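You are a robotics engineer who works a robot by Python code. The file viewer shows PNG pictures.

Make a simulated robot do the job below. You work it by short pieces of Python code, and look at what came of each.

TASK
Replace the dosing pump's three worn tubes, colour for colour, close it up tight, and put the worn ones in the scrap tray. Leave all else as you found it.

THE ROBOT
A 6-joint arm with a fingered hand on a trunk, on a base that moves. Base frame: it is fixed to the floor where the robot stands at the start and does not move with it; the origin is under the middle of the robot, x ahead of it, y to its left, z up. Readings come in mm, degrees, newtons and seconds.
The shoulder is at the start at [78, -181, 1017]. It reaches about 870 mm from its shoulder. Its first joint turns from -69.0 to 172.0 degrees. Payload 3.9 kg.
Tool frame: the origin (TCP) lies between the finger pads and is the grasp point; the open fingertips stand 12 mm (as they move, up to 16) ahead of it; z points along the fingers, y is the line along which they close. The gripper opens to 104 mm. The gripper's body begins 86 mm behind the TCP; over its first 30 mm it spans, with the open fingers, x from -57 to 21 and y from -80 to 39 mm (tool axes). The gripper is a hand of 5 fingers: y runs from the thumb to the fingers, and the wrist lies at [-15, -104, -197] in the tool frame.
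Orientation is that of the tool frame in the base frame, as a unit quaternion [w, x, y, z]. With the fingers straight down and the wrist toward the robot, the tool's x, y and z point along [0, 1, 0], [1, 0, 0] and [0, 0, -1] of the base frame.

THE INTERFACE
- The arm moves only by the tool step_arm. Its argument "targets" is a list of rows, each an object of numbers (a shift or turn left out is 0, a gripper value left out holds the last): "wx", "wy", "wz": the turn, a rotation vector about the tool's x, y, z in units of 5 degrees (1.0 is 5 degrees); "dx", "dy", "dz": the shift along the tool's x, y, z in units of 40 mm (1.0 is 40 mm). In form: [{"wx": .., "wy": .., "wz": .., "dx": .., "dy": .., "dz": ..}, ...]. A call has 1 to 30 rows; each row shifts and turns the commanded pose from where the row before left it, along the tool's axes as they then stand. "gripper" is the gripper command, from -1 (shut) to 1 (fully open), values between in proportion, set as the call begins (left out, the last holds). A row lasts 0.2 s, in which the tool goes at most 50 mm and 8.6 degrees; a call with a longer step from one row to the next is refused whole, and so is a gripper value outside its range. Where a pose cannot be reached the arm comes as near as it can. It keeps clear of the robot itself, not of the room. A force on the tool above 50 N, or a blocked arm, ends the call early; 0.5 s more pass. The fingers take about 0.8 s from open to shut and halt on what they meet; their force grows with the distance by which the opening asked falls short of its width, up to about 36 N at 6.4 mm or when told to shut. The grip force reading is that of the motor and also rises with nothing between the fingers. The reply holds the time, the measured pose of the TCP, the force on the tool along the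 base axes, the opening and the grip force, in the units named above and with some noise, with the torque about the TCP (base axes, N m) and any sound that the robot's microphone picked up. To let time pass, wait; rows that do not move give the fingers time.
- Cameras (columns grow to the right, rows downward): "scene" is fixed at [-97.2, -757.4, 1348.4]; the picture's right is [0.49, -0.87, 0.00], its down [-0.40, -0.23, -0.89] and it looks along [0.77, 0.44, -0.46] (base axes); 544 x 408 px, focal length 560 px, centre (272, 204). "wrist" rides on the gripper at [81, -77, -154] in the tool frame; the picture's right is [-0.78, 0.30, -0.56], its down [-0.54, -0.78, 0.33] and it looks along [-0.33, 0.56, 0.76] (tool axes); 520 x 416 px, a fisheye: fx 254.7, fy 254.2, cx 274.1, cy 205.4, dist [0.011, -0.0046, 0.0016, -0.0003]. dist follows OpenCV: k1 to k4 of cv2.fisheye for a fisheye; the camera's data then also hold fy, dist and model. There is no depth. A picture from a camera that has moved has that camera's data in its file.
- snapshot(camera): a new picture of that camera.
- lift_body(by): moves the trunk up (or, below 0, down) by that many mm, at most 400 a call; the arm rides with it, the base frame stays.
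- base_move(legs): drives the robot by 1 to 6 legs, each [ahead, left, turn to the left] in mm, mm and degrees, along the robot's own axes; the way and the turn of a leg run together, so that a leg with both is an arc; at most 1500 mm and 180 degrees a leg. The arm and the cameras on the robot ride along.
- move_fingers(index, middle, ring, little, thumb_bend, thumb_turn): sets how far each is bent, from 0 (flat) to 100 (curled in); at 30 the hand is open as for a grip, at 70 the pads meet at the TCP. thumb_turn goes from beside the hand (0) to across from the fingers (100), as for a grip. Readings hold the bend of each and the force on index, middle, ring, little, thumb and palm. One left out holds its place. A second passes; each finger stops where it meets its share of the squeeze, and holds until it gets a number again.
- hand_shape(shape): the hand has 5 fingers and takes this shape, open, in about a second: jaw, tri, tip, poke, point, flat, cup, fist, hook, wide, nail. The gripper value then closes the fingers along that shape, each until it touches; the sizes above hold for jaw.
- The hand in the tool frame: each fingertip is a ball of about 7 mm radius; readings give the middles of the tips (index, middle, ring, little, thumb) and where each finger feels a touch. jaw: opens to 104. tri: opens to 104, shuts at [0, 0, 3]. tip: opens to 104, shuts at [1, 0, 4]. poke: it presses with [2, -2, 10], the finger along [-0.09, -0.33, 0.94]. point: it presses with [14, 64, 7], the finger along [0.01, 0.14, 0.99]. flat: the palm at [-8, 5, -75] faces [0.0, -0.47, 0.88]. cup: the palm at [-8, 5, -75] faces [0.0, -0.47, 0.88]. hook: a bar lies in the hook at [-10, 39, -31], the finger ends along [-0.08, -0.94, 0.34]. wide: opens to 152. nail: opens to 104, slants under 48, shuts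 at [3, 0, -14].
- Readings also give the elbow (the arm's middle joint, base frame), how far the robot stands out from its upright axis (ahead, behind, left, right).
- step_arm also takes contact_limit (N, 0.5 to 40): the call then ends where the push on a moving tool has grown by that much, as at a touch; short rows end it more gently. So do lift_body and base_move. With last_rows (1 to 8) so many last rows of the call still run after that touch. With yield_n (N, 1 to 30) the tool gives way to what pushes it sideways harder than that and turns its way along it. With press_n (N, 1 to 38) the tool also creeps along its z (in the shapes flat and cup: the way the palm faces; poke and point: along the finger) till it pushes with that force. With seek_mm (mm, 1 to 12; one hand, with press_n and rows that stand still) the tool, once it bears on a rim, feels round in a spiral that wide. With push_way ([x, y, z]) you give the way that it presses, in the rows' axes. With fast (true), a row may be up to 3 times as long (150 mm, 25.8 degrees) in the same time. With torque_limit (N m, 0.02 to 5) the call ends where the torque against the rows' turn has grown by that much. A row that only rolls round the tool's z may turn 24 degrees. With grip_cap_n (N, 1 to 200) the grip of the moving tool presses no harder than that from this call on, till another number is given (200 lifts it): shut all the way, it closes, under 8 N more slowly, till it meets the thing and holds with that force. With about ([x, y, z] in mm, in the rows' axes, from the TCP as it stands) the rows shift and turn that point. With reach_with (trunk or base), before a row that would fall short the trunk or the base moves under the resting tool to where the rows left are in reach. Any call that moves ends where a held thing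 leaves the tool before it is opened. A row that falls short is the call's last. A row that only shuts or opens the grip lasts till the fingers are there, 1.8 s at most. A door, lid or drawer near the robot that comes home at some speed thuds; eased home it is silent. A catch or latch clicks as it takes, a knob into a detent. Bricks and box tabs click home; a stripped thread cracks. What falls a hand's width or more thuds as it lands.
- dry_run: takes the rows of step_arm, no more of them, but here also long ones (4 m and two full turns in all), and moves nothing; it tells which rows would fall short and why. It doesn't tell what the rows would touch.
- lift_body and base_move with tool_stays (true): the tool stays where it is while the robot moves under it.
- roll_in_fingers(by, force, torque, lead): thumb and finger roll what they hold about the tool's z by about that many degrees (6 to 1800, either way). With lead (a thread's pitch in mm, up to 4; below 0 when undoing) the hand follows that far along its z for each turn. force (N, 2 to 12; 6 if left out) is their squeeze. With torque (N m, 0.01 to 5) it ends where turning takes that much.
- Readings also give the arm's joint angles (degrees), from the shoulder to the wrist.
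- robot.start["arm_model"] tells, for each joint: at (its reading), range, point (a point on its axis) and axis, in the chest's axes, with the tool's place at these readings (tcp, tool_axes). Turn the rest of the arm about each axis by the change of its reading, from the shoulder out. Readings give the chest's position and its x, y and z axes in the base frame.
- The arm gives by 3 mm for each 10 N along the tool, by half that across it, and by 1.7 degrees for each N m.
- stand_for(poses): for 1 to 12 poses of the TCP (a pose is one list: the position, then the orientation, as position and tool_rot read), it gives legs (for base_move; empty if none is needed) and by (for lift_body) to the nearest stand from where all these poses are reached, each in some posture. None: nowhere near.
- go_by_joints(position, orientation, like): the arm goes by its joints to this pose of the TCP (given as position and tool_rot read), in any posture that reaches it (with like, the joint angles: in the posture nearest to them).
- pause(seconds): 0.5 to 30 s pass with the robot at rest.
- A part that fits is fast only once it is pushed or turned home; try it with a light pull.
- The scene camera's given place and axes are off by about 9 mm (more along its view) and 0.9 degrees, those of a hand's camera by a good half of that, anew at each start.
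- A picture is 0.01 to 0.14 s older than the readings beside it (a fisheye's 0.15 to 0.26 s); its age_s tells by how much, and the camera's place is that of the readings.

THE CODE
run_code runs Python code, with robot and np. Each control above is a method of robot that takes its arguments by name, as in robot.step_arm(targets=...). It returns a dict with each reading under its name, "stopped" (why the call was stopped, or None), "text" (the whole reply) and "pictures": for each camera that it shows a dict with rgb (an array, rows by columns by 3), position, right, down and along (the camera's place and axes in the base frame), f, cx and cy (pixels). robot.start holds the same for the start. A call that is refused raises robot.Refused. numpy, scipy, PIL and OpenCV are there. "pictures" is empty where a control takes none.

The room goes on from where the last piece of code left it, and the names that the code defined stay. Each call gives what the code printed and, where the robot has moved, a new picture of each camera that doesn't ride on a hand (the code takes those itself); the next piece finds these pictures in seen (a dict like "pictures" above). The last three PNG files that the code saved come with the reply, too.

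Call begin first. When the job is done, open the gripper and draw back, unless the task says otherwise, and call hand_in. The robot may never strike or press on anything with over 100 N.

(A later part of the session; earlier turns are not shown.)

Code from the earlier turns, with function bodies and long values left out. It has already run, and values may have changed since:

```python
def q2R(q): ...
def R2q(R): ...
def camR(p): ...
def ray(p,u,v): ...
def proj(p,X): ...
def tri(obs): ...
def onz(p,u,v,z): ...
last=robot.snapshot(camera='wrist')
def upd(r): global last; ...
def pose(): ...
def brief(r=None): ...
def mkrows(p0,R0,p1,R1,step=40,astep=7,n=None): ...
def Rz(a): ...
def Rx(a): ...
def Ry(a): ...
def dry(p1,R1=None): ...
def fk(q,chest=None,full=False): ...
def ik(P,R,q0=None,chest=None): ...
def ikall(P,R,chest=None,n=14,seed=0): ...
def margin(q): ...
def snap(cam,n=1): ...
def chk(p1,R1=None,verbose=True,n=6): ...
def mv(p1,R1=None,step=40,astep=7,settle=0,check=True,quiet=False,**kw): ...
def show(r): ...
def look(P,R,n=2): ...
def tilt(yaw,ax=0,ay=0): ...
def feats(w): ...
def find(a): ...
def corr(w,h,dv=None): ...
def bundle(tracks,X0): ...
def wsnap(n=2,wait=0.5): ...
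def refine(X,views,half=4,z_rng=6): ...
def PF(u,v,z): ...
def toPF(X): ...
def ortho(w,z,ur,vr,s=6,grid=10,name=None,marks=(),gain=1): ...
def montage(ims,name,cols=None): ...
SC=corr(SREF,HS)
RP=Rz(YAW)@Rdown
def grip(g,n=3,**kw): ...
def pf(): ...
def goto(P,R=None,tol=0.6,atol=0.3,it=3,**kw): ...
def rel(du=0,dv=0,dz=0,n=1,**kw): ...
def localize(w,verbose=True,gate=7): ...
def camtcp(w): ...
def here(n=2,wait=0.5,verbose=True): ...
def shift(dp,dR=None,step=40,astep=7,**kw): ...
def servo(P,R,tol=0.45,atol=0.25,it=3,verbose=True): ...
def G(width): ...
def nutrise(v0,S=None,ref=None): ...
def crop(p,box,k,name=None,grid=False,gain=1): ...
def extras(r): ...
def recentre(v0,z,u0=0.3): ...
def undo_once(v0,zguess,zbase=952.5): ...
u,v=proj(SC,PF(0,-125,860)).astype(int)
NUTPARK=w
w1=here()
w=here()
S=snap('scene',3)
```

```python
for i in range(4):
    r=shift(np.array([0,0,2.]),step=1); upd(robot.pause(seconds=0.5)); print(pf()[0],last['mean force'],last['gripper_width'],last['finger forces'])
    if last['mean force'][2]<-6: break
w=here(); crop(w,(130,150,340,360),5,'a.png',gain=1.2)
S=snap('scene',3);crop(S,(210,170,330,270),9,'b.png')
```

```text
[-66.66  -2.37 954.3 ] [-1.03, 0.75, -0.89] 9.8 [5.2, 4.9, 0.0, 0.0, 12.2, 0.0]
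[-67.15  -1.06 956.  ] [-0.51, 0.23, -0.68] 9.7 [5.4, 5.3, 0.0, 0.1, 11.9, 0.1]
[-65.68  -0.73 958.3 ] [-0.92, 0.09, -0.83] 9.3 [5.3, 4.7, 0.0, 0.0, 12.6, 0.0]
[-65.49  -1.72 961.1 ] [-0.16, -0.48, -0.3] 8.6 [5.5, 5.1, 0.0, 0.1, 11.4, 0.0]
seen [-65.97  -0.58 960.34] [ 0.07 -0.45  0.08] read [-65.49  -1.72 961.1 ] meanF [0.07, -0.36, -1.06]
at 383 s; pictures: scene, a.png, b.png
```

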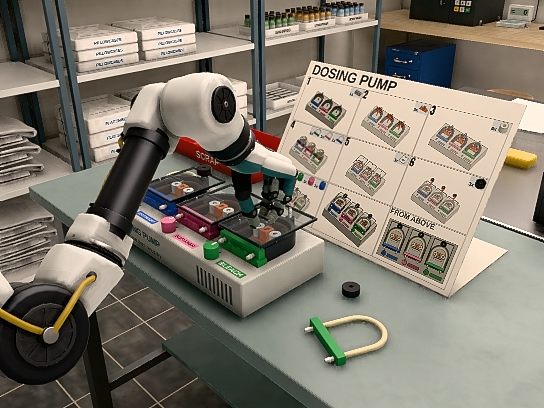

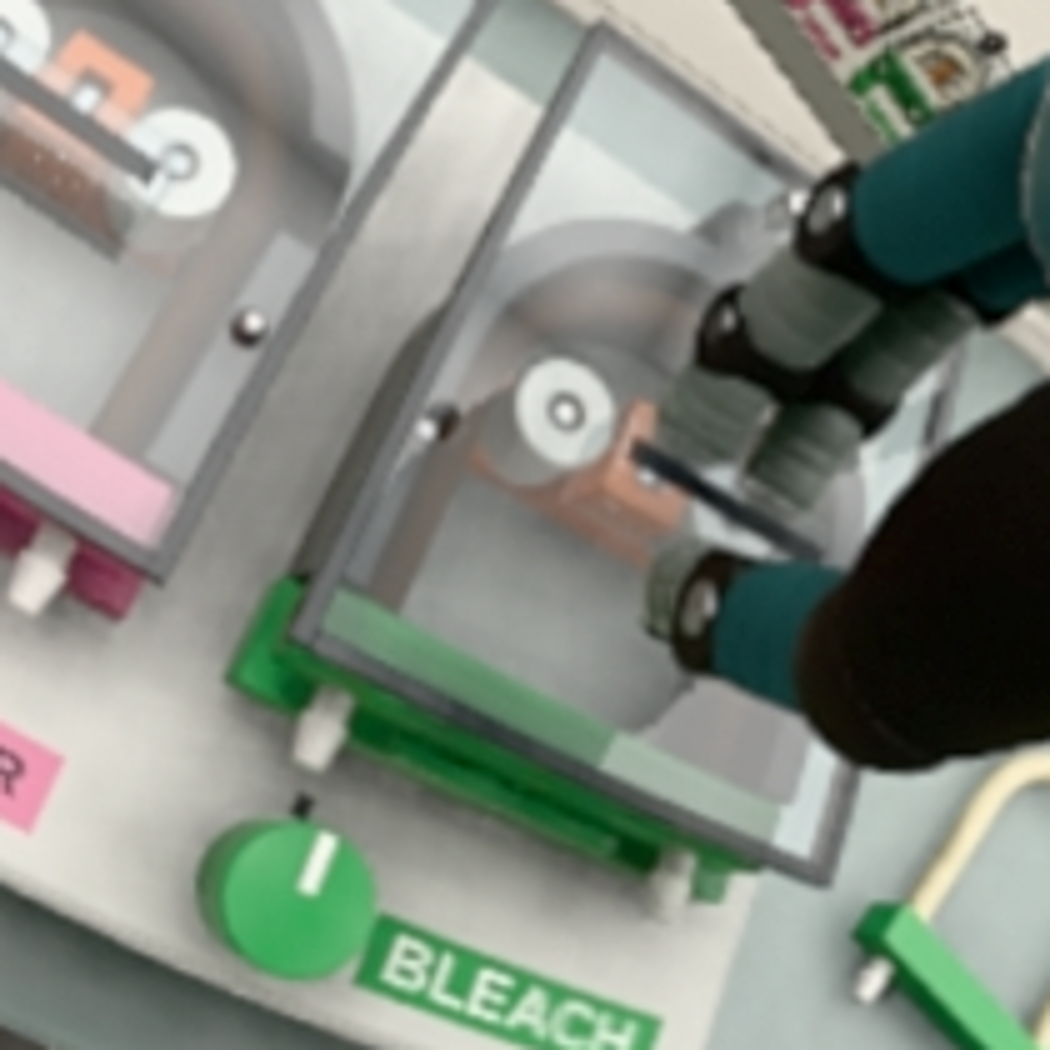

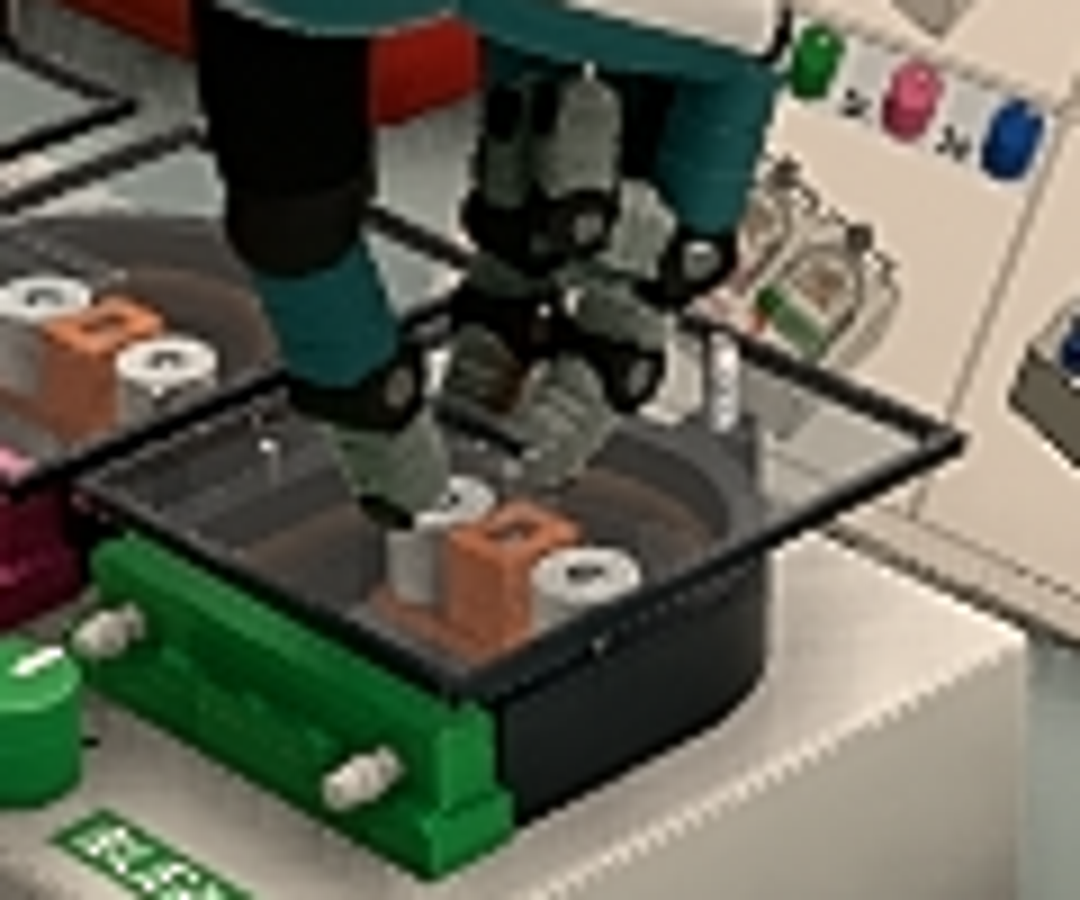

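```python
shift(np.array([0,0,25.]),step=3); brief()
COV1=here()
def ikp(P,y=0,q0=[20,45,0,90,30,-70,20],chest=None):
    qq,e=ik(PF(*P),Rz(y)@RP,q0,chest); print(P,y,qq.round(0),round(e,1),round(margin(qq)),toPF(fk(qq,chest,full=True)[2][3]).round(0)); return qq
for P in [(-66,-150,985),(-70,-290,905),(-70,-290,865),(-70,-290,960),(-90,-390,863),(-90,-390,920),(-60,-390,863),(-60,-390,920),(-60,-290,863)]: ikp(P)
crop(COV1,(130,150,340,360),5,'a.png',gain=1.2)
```

```text
t 385.6 pos [528.5, -377.4, 985.6] F [0.2, -0.1, 0.1] T [-0.02, 0.01, -0.02] w 9.5 ff [5.3, 5.6, 0.0, 0.0, 11.5, 0.0] stop None
seen [-65.58  -0.31 985.79] [ 0.07 -0.45  0.07] read [-67.05  -1.76 985.4 ] meanF [0.04, -0.02, 0.0]
(-66, -150, 985) 0 [ 14.  58.   0.  99.  45. -74.  24.] 0.0 41 [-468. -207. 1090.]
(-70, -290, 905) 0 [ 10.  63.   0.  74.  61. -54.   2.] 0.0 61 [-480. -226. 1111.]
(-70, -290, 865) 0 [ 12.  58.   0.  68.  58. -52.  -2.] 0.0 63 [-474. -209. 1087.]
(-70, -290, 960) 0 [  8.  71.   0.  79.  66. -56.   7.] 0.0 59 [-485. -246. 1150.]
(-90, -390, 863) 0 [ 32.  58.   0.  36.  67. -54. -34.] 0.0 34 [-424. -196. 1121.]
(-90, -390, 920) 0 [ 23.  65.   0.  50.  72. -57. -23.] 0.0 48 [-454. -225. 1138.]
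(-60, -390, 863) 0 [ 48.  54.   0.  21.  58. -53. -42.] 13.1 19 [-382. -170. 1145.]
(-60, -390, 920) 0 [ 56.  56.   0.  21.  52. -59. -41.] 1.4 19 [-375. -174. 1172.]
(-60, -290, 863) 0 [ 17.  55.   0.  64.  56. -53.  -6.] 0.0 62 [-460. -196. 1081.]
at 386 s; pictures: scene, a.png
```

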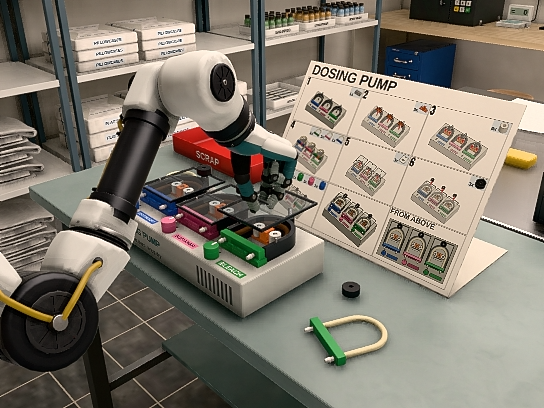

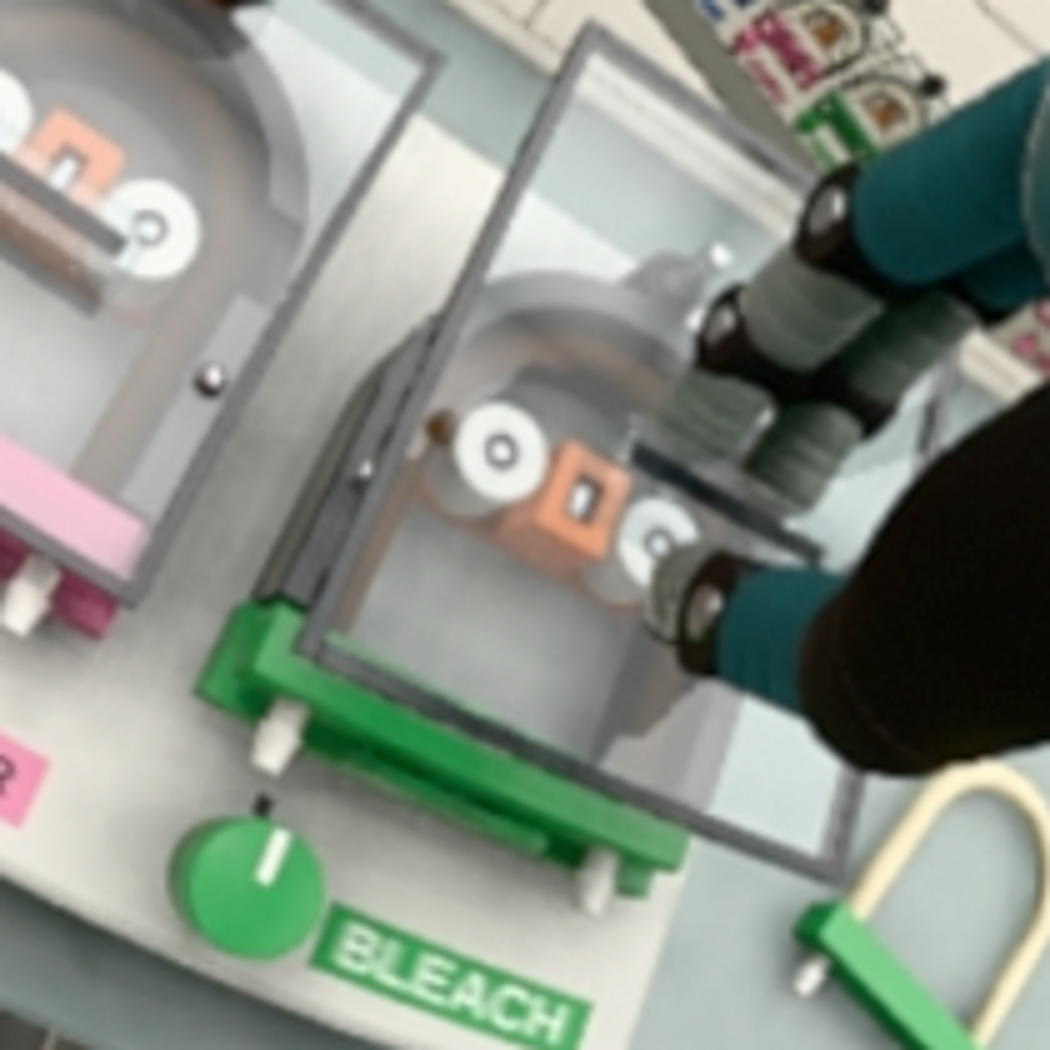

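```python
mv(PF(-66,-150,985),RP,step=25,quiet=True)
mv(PF(-55,-290,920),RP,step=25,quiet=True)
mv(PF(-55,-290,880),RP,step=15)
w=here()
r=shift(np.array([0,0,-20.]),step=1.5,contact_limit=2); brief()
w=here(); crop(w,(130,150,340,360),5,'a.png',gain=1.2)
```

```text
t 390.9 pos [457.1, -657.7, 879.3] F [0.4, -0.6, -1.2] T [-0.05, 0.04, 0.04] w 9.9 ff [5.5, 5.0, 0.0, 0.0, 11.1, 0.0] stop None
seen [ -59.18 -289.33  882.1 ] [-0.53 -0.03 -0.43] read [ -55.9  -290.94  879.6 ] meanF [-0.63, 0.29, -0.43]
  >> ["stopped in row 13: the force on the tool changed by as much as was asked; the commanded pose now lies on the row's line, as far along as the tool got"]
t 394.5 pos [456.3, -654.5, 866.0] F [0.4, -0.4, -0.1] T [-0.02, -0.03, -0.01] w 9.2 ff [5.3, 5.5, 0.0, 0.0, 11.5, 0.0] stop stopped in row 13: the force on the tool changed by as much as was asked; the commanded pose now lies on the row's line, as far along as the tool got
few matches 6
seen [ -58.29 -287.95  867.27] [-0.63 -0.13 -0.5 ] read [ -57.79 -288.06  866.  ] meanF [-0.03, 0.08, 0.72]
at 395 s; pictures: scene, a.png
```

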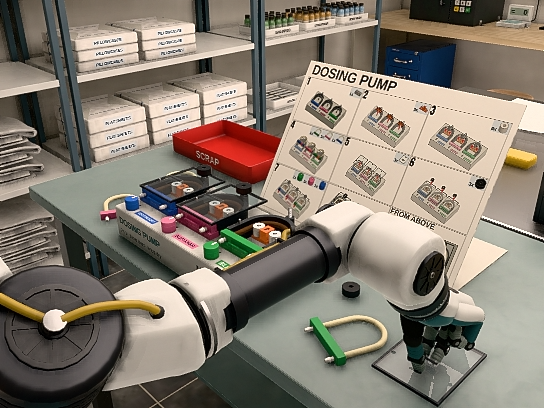

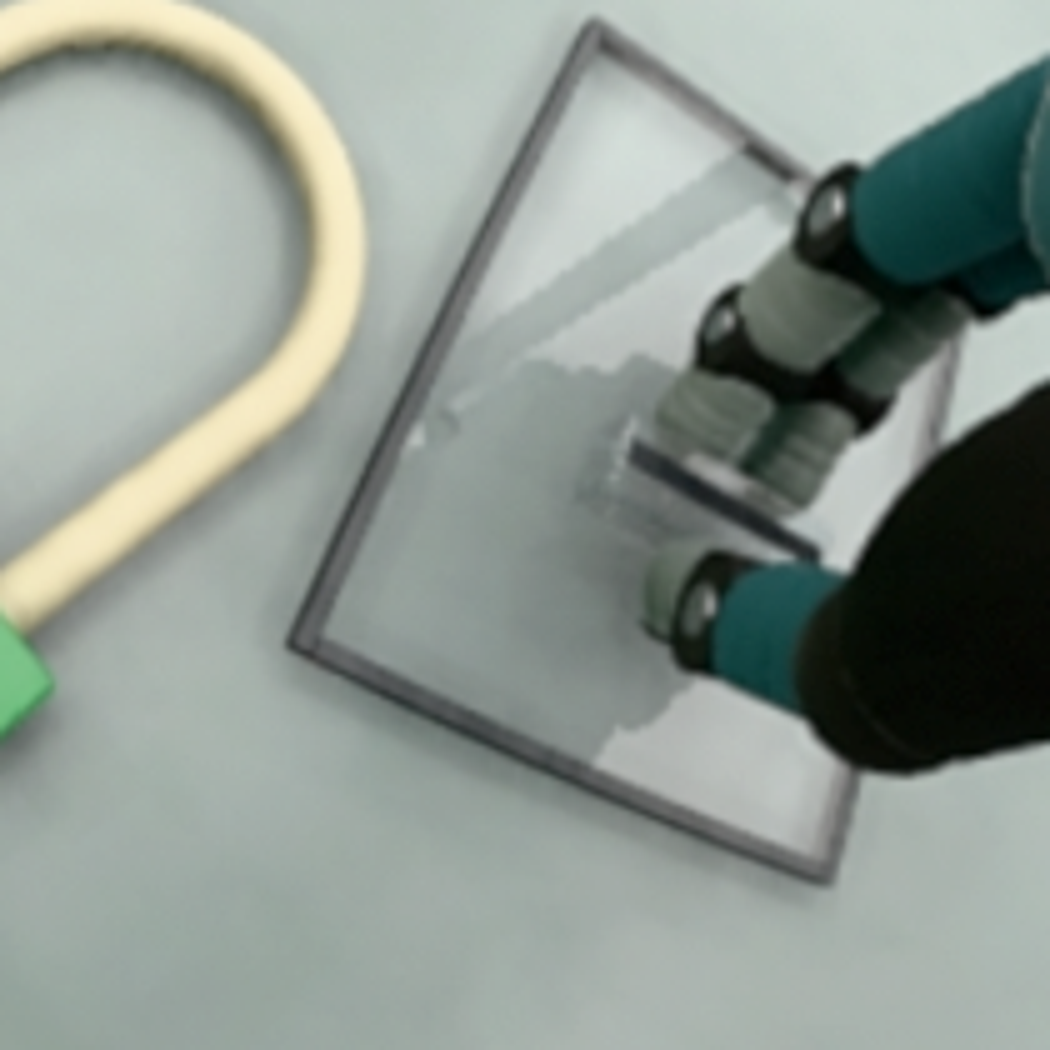

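```python
grip(G(24),3); brief()
COVPARK=pose()[0].copy()
shift(np.array([0,0,30.]),step=6)
wc=wsnap()
mv(PF(-60,-250,950),RP,quiet=True)
mv(PF(-40,-130,985),RP,quiet=True)
mv(PF(10,-80,975),RP,quiet=True)
H1=here(3)
mv(PF(-30,-70,985),RP,quiet=True)
H2=here(3)
mv(PF(30,-30,975),RP,quiet=True)
H3=here(3)
for h in (H1,H2,H3): print(toPF(h['position']))
montage([ortho(h,935,(-130,15),(-55,55),5.8,gain=1.4) for h in (H1,H2,H3)],'a.png')
S=snap('scene',3);crop(S,(210,190,320,275),12,'b.png',gain=1.3)
```

```text
t 396.7 pos [456.3, -654.6, 865.7] F [0.2, -0.2, 0.2] T [0.01, -0.01, -0.02] w 25.6 ff [0.0, 0.0, 0.0, 0.0, 0.1, 0.0] stop None
seen [ 12.2  -78.72 973.28] [-0.03  0.14 -0.27] read [ 11.55 -79.38 973.8 ] meanF [-0.01, 0.01, 0.09]
seen [-29.59 -70.44 985.07] [0.03 0.25 0.19] read [-29.2  -70.97 985.6 ] meanF [0.1, 0.03, 0.27]
seen [ 29.4  -28.92 974.22] [ 0.08 -0.41  0.22] read [ 29.28 -28.89 974.3 ] meanF [-0.32, -0.21, -0.15]
[ -63.51    1.69 1122.76]
[-105.65    9.2  1134.78]
[ -48.41   50.56 1123.12]
at 405 s; pictures: scene, a.png, b.png
```

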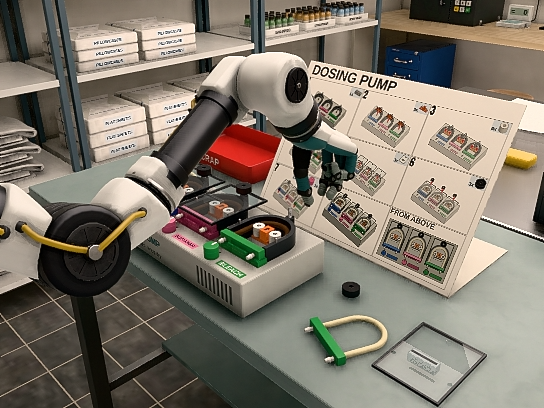

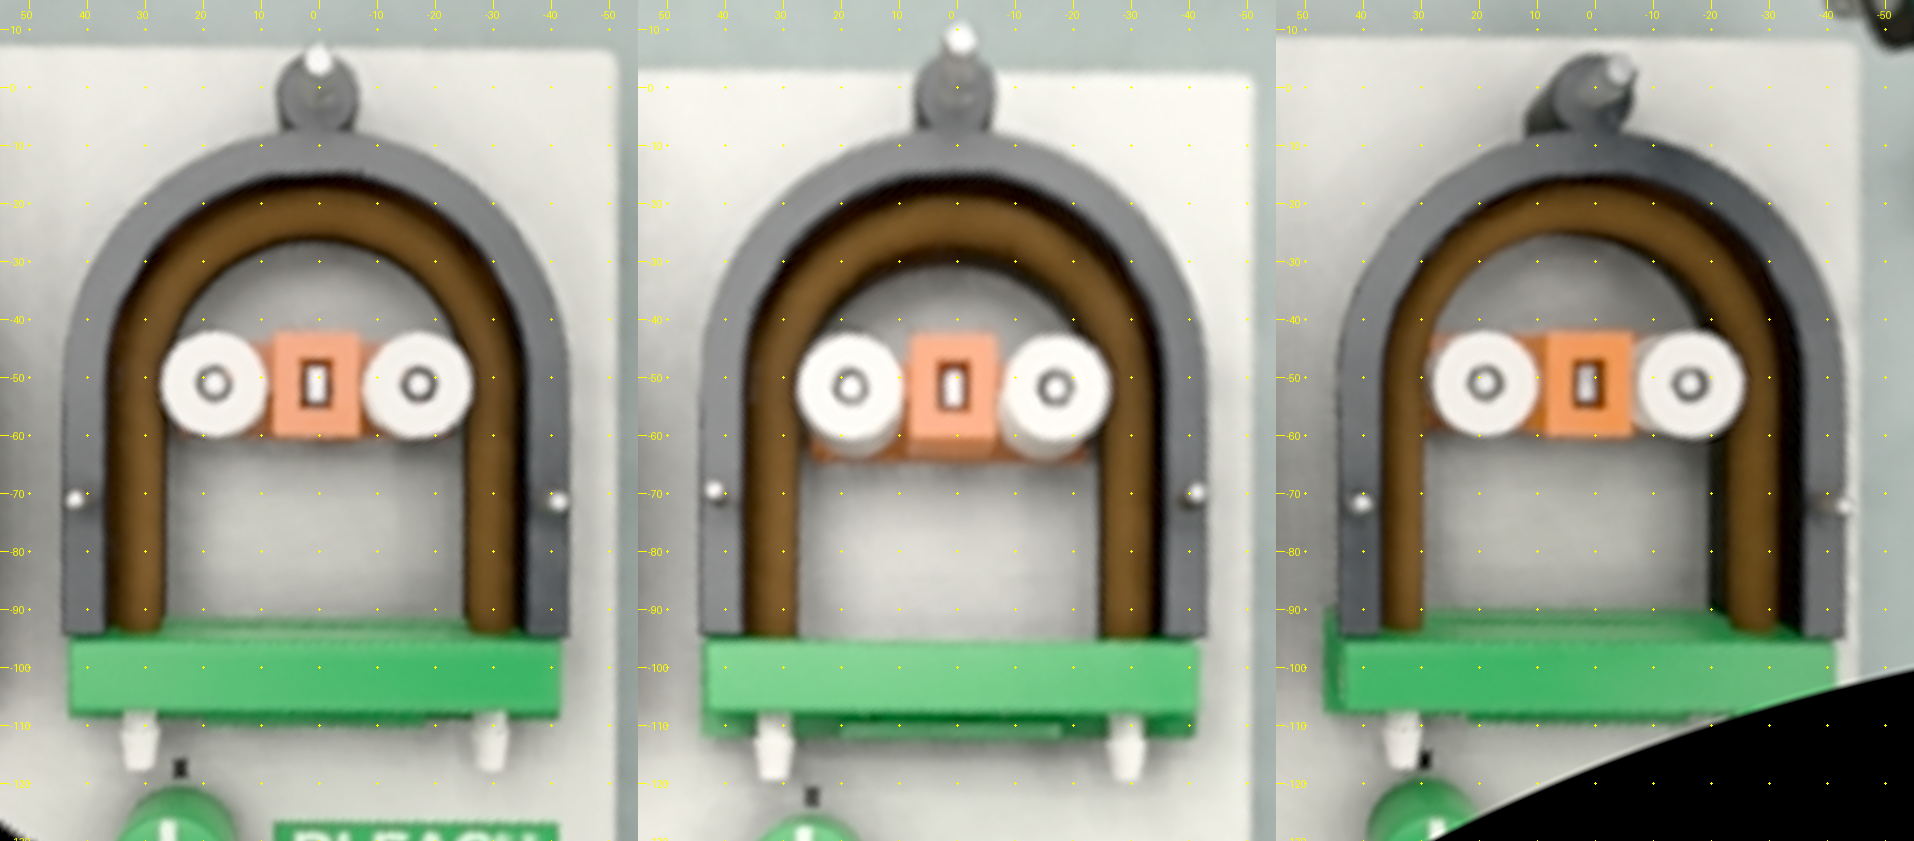

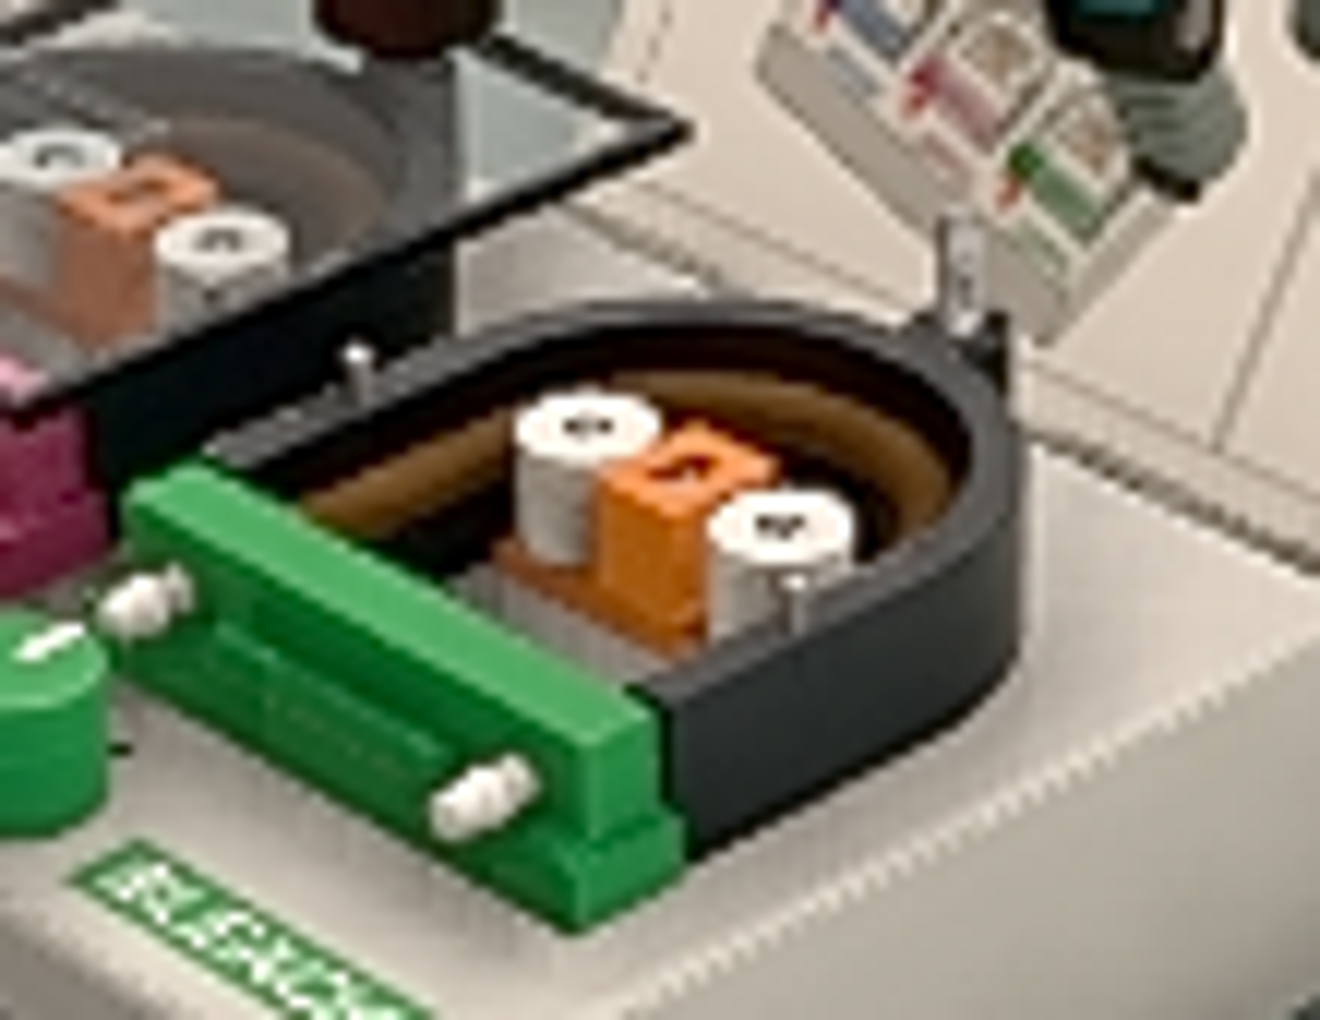

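```python
grip(G(22),3)
mv(PF(-101.5,0.5,985),RP,quiet=True)
mv(PF(-101.5,0.5,955),RP,quiet=True)
servo(PF(-101.5,0.5,953),RP)
r=shift(np.array([0,0,-19.]),step=2,contact_limit=2); brief()
w=servo(PF(-101.5,0.5,934),RP); print(last['mean force'])
r=grip(-1,1,grip_cap_n=12); grip(-1,3); brief(); print(last['fingertips'],last.get('touch'),last.get('mean force'))
w=here(); TUB0=w
crop(w,(190,130,380,320),5,'a.png',gain=1.2)
S=snap('scene',3);crop(S,(200,190,310,275),10,'b.png',gain=1.3)
```

```text
servo [-101.15    0.42  952.11] [-0.3  -0.19  0.1 ]
t 413.3 pos [495.6, -367.5, 934.0] F [0.1, 0.5, 0.1] T [-0.01, 0.01, 0.0] w 20.3 ff [0.1, 0.0, 0.0, 0.1, 0.3, 0.0] stop None
servo [-101.74    0.3   933.69] [0.08 0.21 0.11]
[0.03, 0.21, 0.14]
t 417.1 pos [494.3, -366.9, 935.8] F [-0.6, -1.3, 3.0] T [0.05, 0.03, 0.03] w 8.0 ff [5.9, 4.3, 0.0, 0.1, 11.5, 0.0] stop None
[[8.3, 9.7, 3.9], [-8.6, 9.6, 4.1], [-25.5, -5.5, -65.3], [-36.2, -6.0, -69.7], [0.3, -13.4, 2.7]] [[8.0, 4.4, 5.2], [-9.3, 5.3, 4.5], None, None, [0.7, -9.5, 3.7]] [-0.35, 0.4, 2.87]
seen [-101.77    0.34  935.19] [0.12 0.19 0.12] read [-102.79   -1.47  935.8 ] meanF [0.04, 0.22, 2.5]
at 418 s; pictures: scene, a.png, b.png
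```

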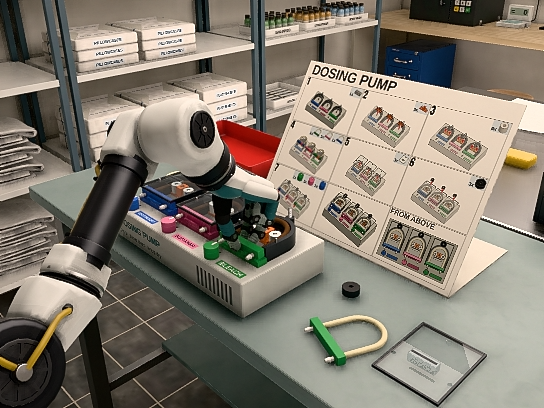

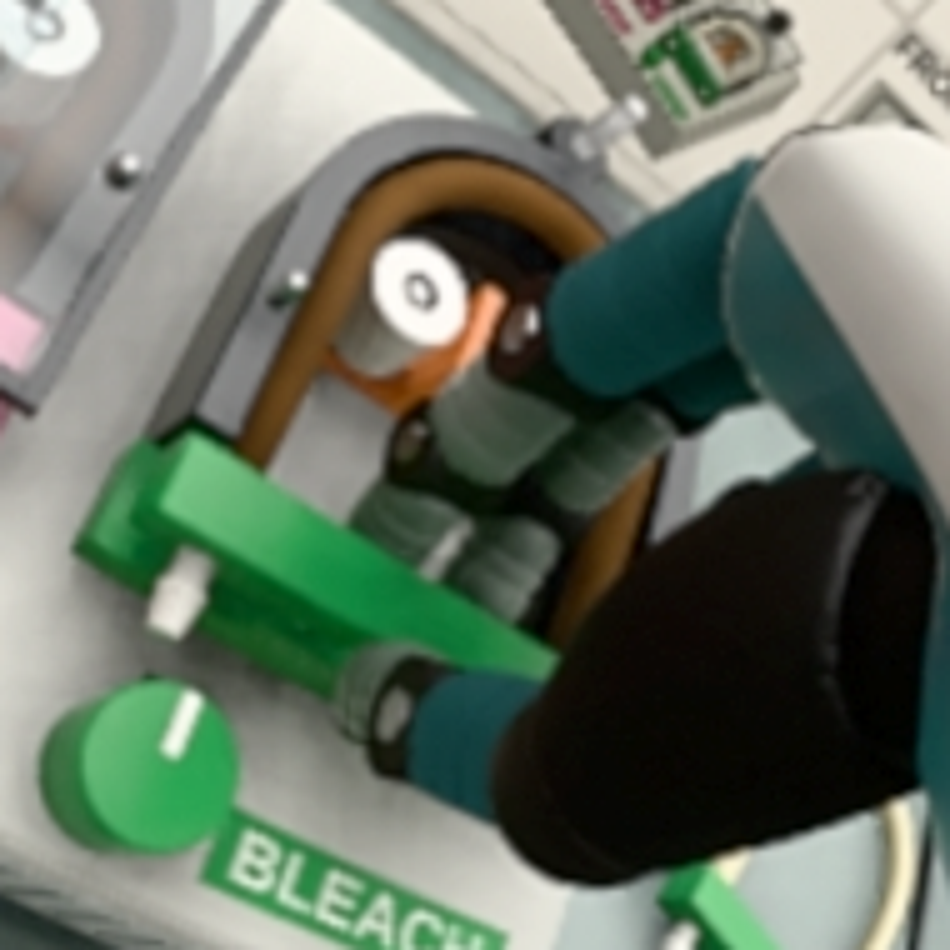

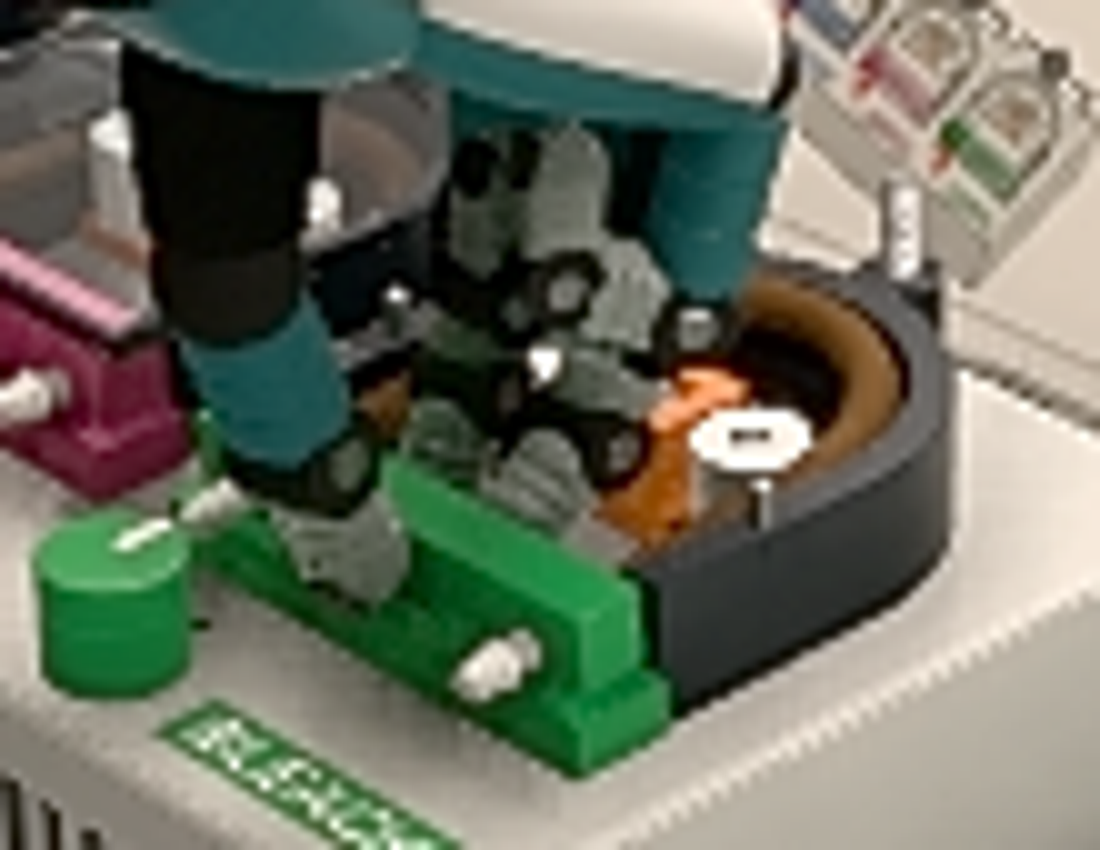

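```python
for i in range(4):
    r=shift(np.array([0,0,3.]),step=1); upd(robot.pause(seconds=0.5)); print(pf()[0],last['mean force'],last['gripper_width'],last['finger forces'])
    if last['mean force'][2]<-6: break
w=here()
crop(w,(190,130,380,320),5,'a.png',gain=1.2)
S=snap('scene',3);crop(S,(200,190,310,275),10,'b.png',gain=1.3)
```

```text
[-101.83   -0.14  937.3 ] [0.06, -0.17, 0.39] 7.9 [5.6, 4.5, 0.0, 0.0, 10.4, 0.0]
[-100.86   -1.31  938.4 ] [0.08, 0.56, 0.11] 8.0 [6.3, 4.5, 0.0, 0.0, 10.9, 0.0]
[-101.07   -0.96  942.5 ] [0.13, -0.25, -0.19] 8.0 [6.3, 4.6, 0.1, 0.0, 10.8, 0.0]
[-101.27   -1.33  946.  ] [-0.25, -0.08, -0.11] 8.0 [6.4, 4.6, 0.0, 0.0, 10.7, 0.0]
seen [-101.41    0.51  946.3 ] [0.1  0.24 0.14] read [-101.39   -1.26  945.9 ] meanF [-0.3, 0.15, -0.19]
at 424 s; pictures: scene, a.png, b.png
```

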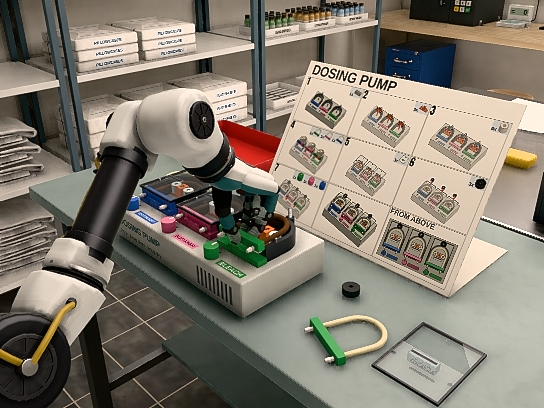

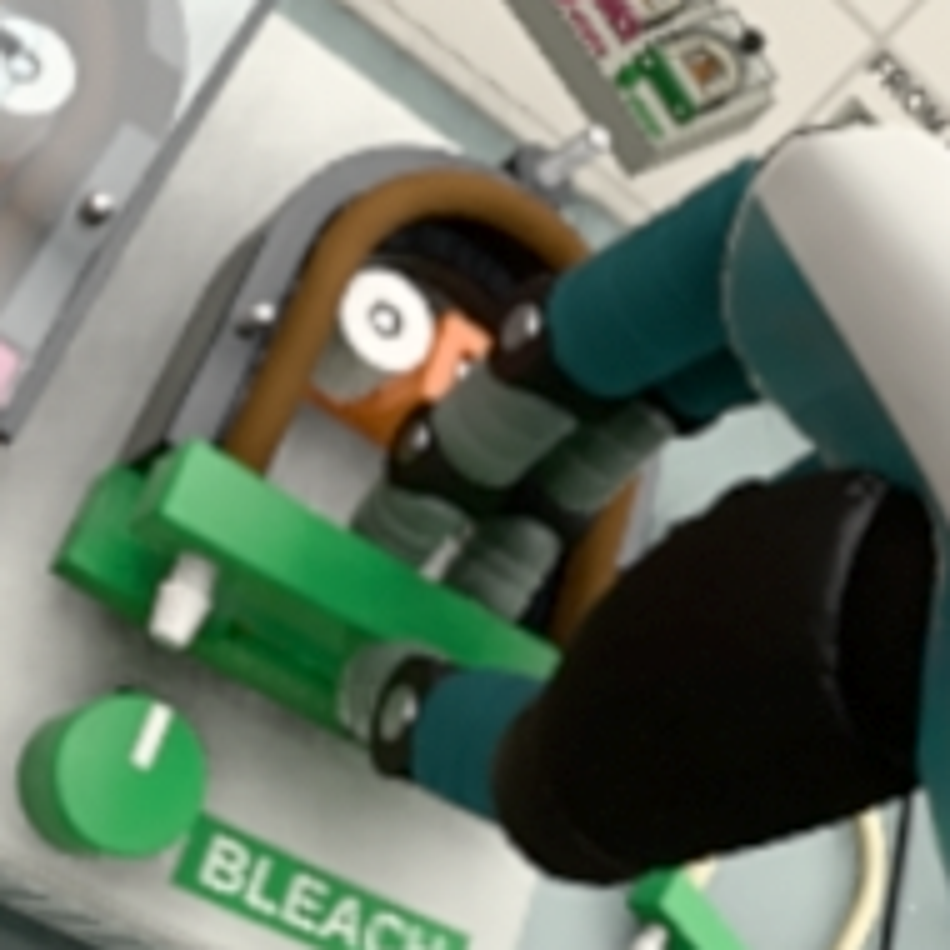

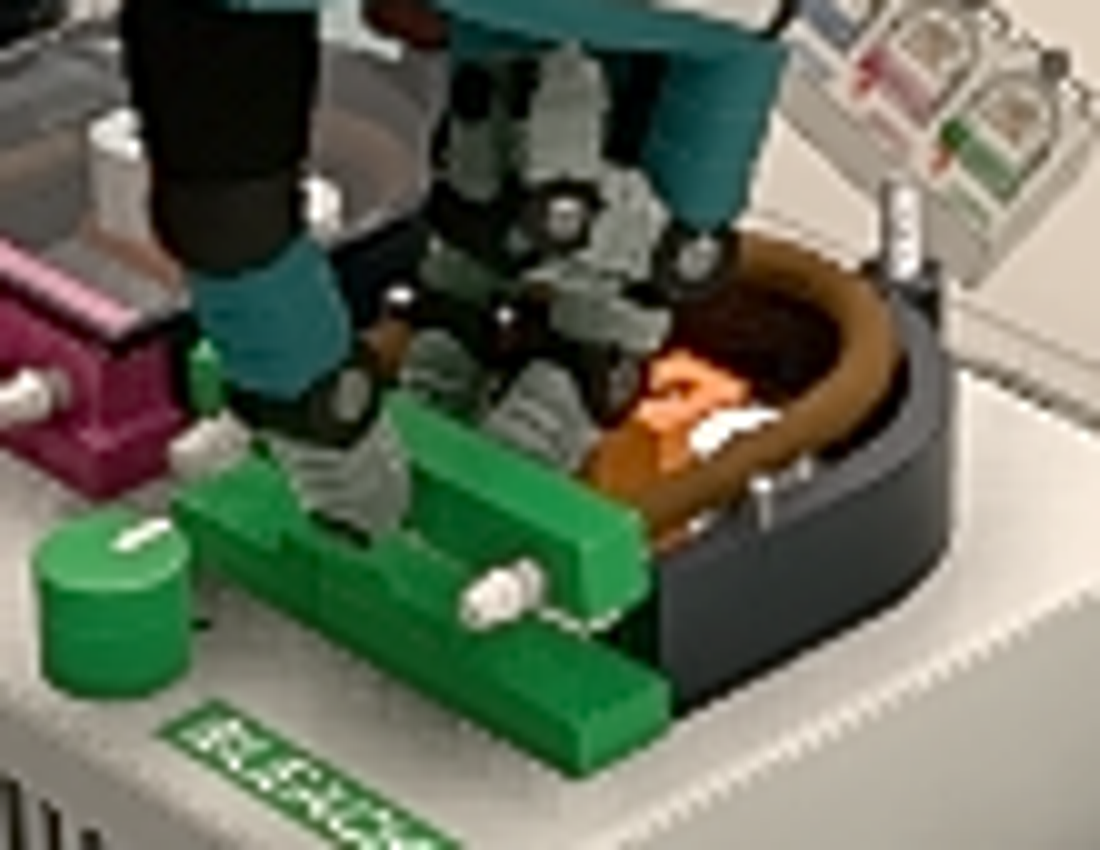

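```python
shift(np.array([0,0,35.]),step=4); TUB1=here()
mv(PF(-90,-150,980),RP,step=25,quiet=True)
mv(PF(-85,-290,930),RP,step=25,quiet=True)
mv(PF(-112,-390,905),RP,step=25,quiet=True)
mv(PF(-112,-390,880),RP,step=15)
w=wsnap(); crop(w,(100,100,420,400),3,'a.png')
r=shift(np.array([0,0,-20.]),step=1.5,contact_limit=2); brief()
w=wsnap(); crop(w,(100,100,420,400),3,'b.png')
```

```text
seen [-101.34   -0.41  980.99] [0.09 0.23 0.11] read [-101.56   -1.42  980.5 ] meanF [0.03, -0.12, -0.24]
  >> ["out of reach, approached as far as the arm can: row 3 (row 3: the arm can't take that pose from this posture; short by 13.0 mm and 0.0 degrees)"]
ik err 3.7 min margin 45 q [  6.  71.   0.  59.  82. -49. -18.] elbow [  54. -496. 1151.] wrist [ 271. -722. 1102.]
Traceback (most recent call last):
  File "code42", line 5, in <module>
    mv(PF(-112,-390,905),RP,step=25,quiet=True)
    ~~^^^^^^^^^^^^^^^^^^^^^^^^^^^^^^^^^^^^^^^^^
  File "code9", line 15, in mv
    if w>3: chk(p1,R1); raise RuntimeError('not reachable')
                        ^^^^^^^^^^^^^^^^^^^^^^^^^^^^^^^^^^^
RuntimeError: not reachable
at 429 s; pictures: scene
```

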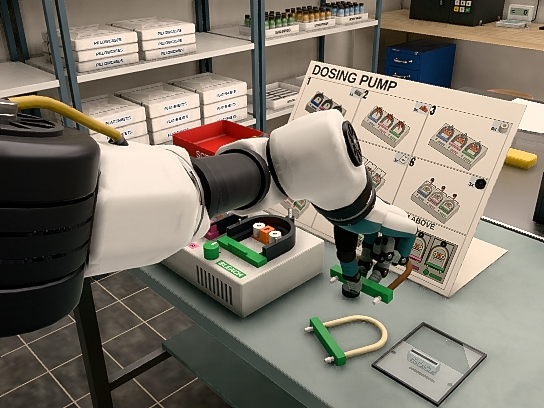

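```python
print(pf(),last['joint angles'],last['gripper_width'],last['finger forces'])
for P in [(-60,-260,930),(-60,-300,920),(-80,-390,905),(-95,-390,880),(-95,-390,862),(-100,-385,862)]: ikp(P)
```

```text
(array([ -87.63, -206.78,  958.1 ]), array([-0.14, -0.18, -0.38])) [-16.5, 86.7, 0.0, 99.2, 59.3, -41.4, 40.3] 7.0 [5.9, 4.3, 0.1, 0.1, 10.3, 0.0]
(-60, -260, 930) 0 [ 12.  62.   0.  79.  56. -59.   8.] 0.0 56 [-475. -224. 1107.]
(-60, -300, 920) 0 [ 16.  62.   0.  70.  60. -58.  -2.] 0.0 57 [-466. -220. 1110.]
(-80, -390, 905) 0 [ 32.  61.   0.  42.  66. -58. -28.] 0.0 40 [-430. -207. 1130.]
(-95, -390, 880) 0 [ 23.  62.   0.  46.  71. -54. -27.] 0.0 44 [-450. -217. 1121.]
(-95, -390, 862) 0 [ 27.  60.   0.  41.  70. -53. -31.] 0.0 39 [-439. -207. 1116.]
(-100, -385, 862) 0 [ 20.  62.   0.  48.  72. -52. -26.] 0.0 46 [-457. -217. 1114.]
at 429 s; pictures: none, as the robot has not moved
```

```python
mv(PF(-70,-215,925),RP,step=10,check=False); print(last['joint angles'])
```

```text
t 430.4 pos [465.2, -583.3, 925.2] F [-0.3, 0.1, -0.1] T [0.02, 0.01, -0.02] w 8.0 ff [6.6, 4.3, 0.1, 0.0, 10.9, 0.0] stop None
[5.2, 63.2, 0.0, 90.3, 51.4, -58.4, 19.6]
at 430 s; pictures: scene
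```

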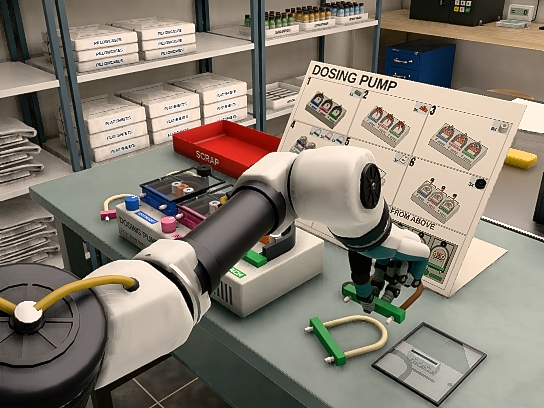

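```python
mv(PF(-62,-300,915),RP,step=20,quiet=True)
mv(PF(-85,-390,905),RP,step=20,quiet=True)
mv(PF(-90,-390,882),RP,step=15)
w=wsnap(); crop(w,(100,100,420,400),3,'a.png')
r=shift(np.array([0,0,-22.]),step=1.5,contact_limit=2); brief()
w=wsnap(); crop(w,(100,100,420,400),3,'b.png')
```

```text
t 435.3 pos [396.9, -742.6, 882.7] F [0.8, -0.8, -0.5] T [0.0, 0.01, 0.01] w 8.5 ff [6.3, 4.5, 0.0, 0.0, 10.8, 0.1] stop None
  >> ["stopped in row 15: the force on the tool changed by as much as was asked; the commanded pose now lies on the row's line, as far along as the tool got"]
t 439.5 pos [397.0, -743.9, 863.5] F [-0.4, 0.2, 0.1] T [-0.03, -0.02, 0.01] w 8.1 ff [6.1, 4.9, 0.0, 0.0, 11.4, 0.0] stop stopped in row 15: the force on the tool changed by as much as was asked; the commanded pose now lies on the row's line, as far along as the tool got
at 440 s; pictures: scene, a.png, b.png
```

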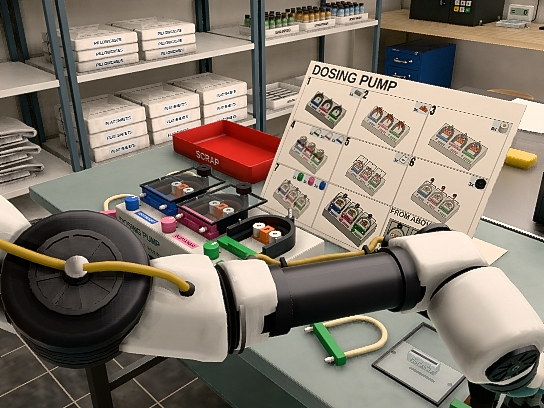

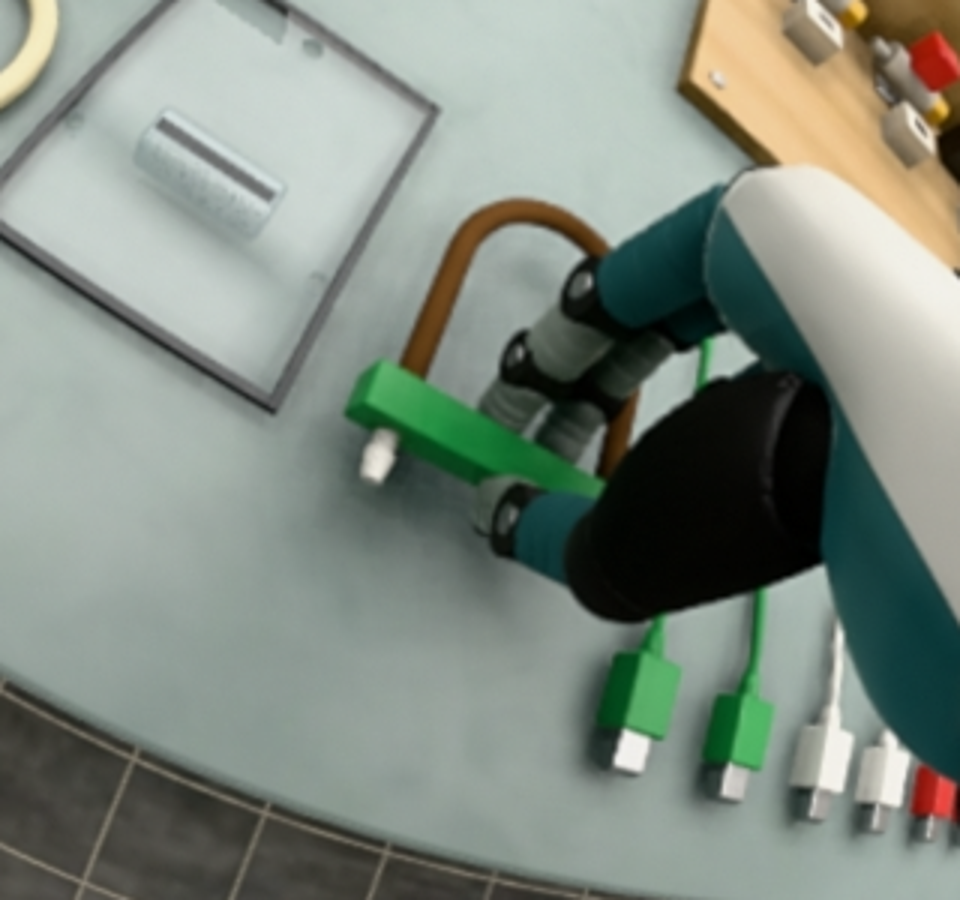

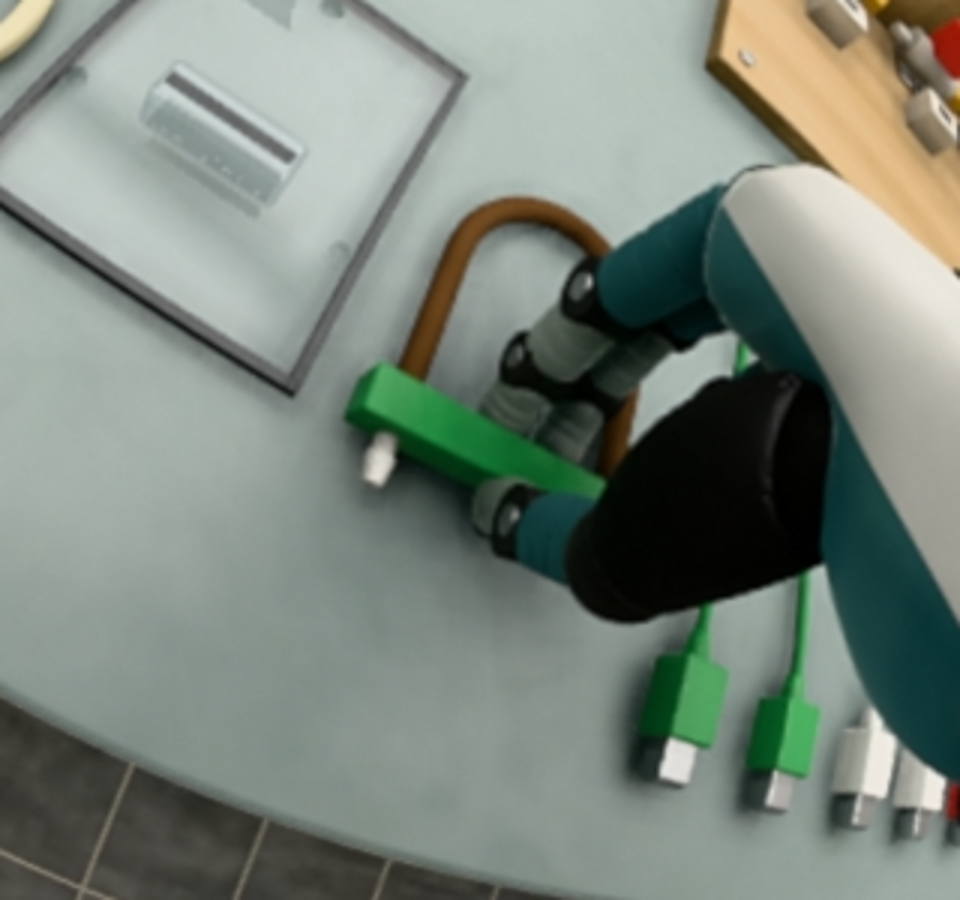

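```python
grip(G(24),3); OLDG=pose()[0].copy()
shift(np.array([0,0,35.]),step=6)
wo=wsnap()
mv(PF(-65,-300,915),RP,step=25,quiet=True)
mv(PF(-50,-235,915),RP,step=25,quiet=True)
N1=here(3)
mv(PF(-100,-175,905),Rz(-24)@RP,step=25,quiet=True)
N2=here(3); print(last['joint angles'])
montage([ortho(h,864,(-150,-10),(-240,-110),6) for h in (N1,N2)],'a.png')
ortho(wo,864,(-130,40),(-450,-230),5,name='b.png')
```

```text
seen [ -51.52 -234.26  916.  ] [-0.53  0.15  0.15] read [ -51.9  -234.91  915.  ] meanF [0.17, 0.34, 0.1]
seen [ -99.44 -174.54  904.17] [ -0.04  -0.08 -23.96] read [-100.82 -175.53  904.  ] meanF [0.23, -0.2, 0.24]
[2.2, 52.5, 0.0, 101.4, 24.3, -73.5, 51.9]
at 450 s; pictures: scene, a.png, b.png
```

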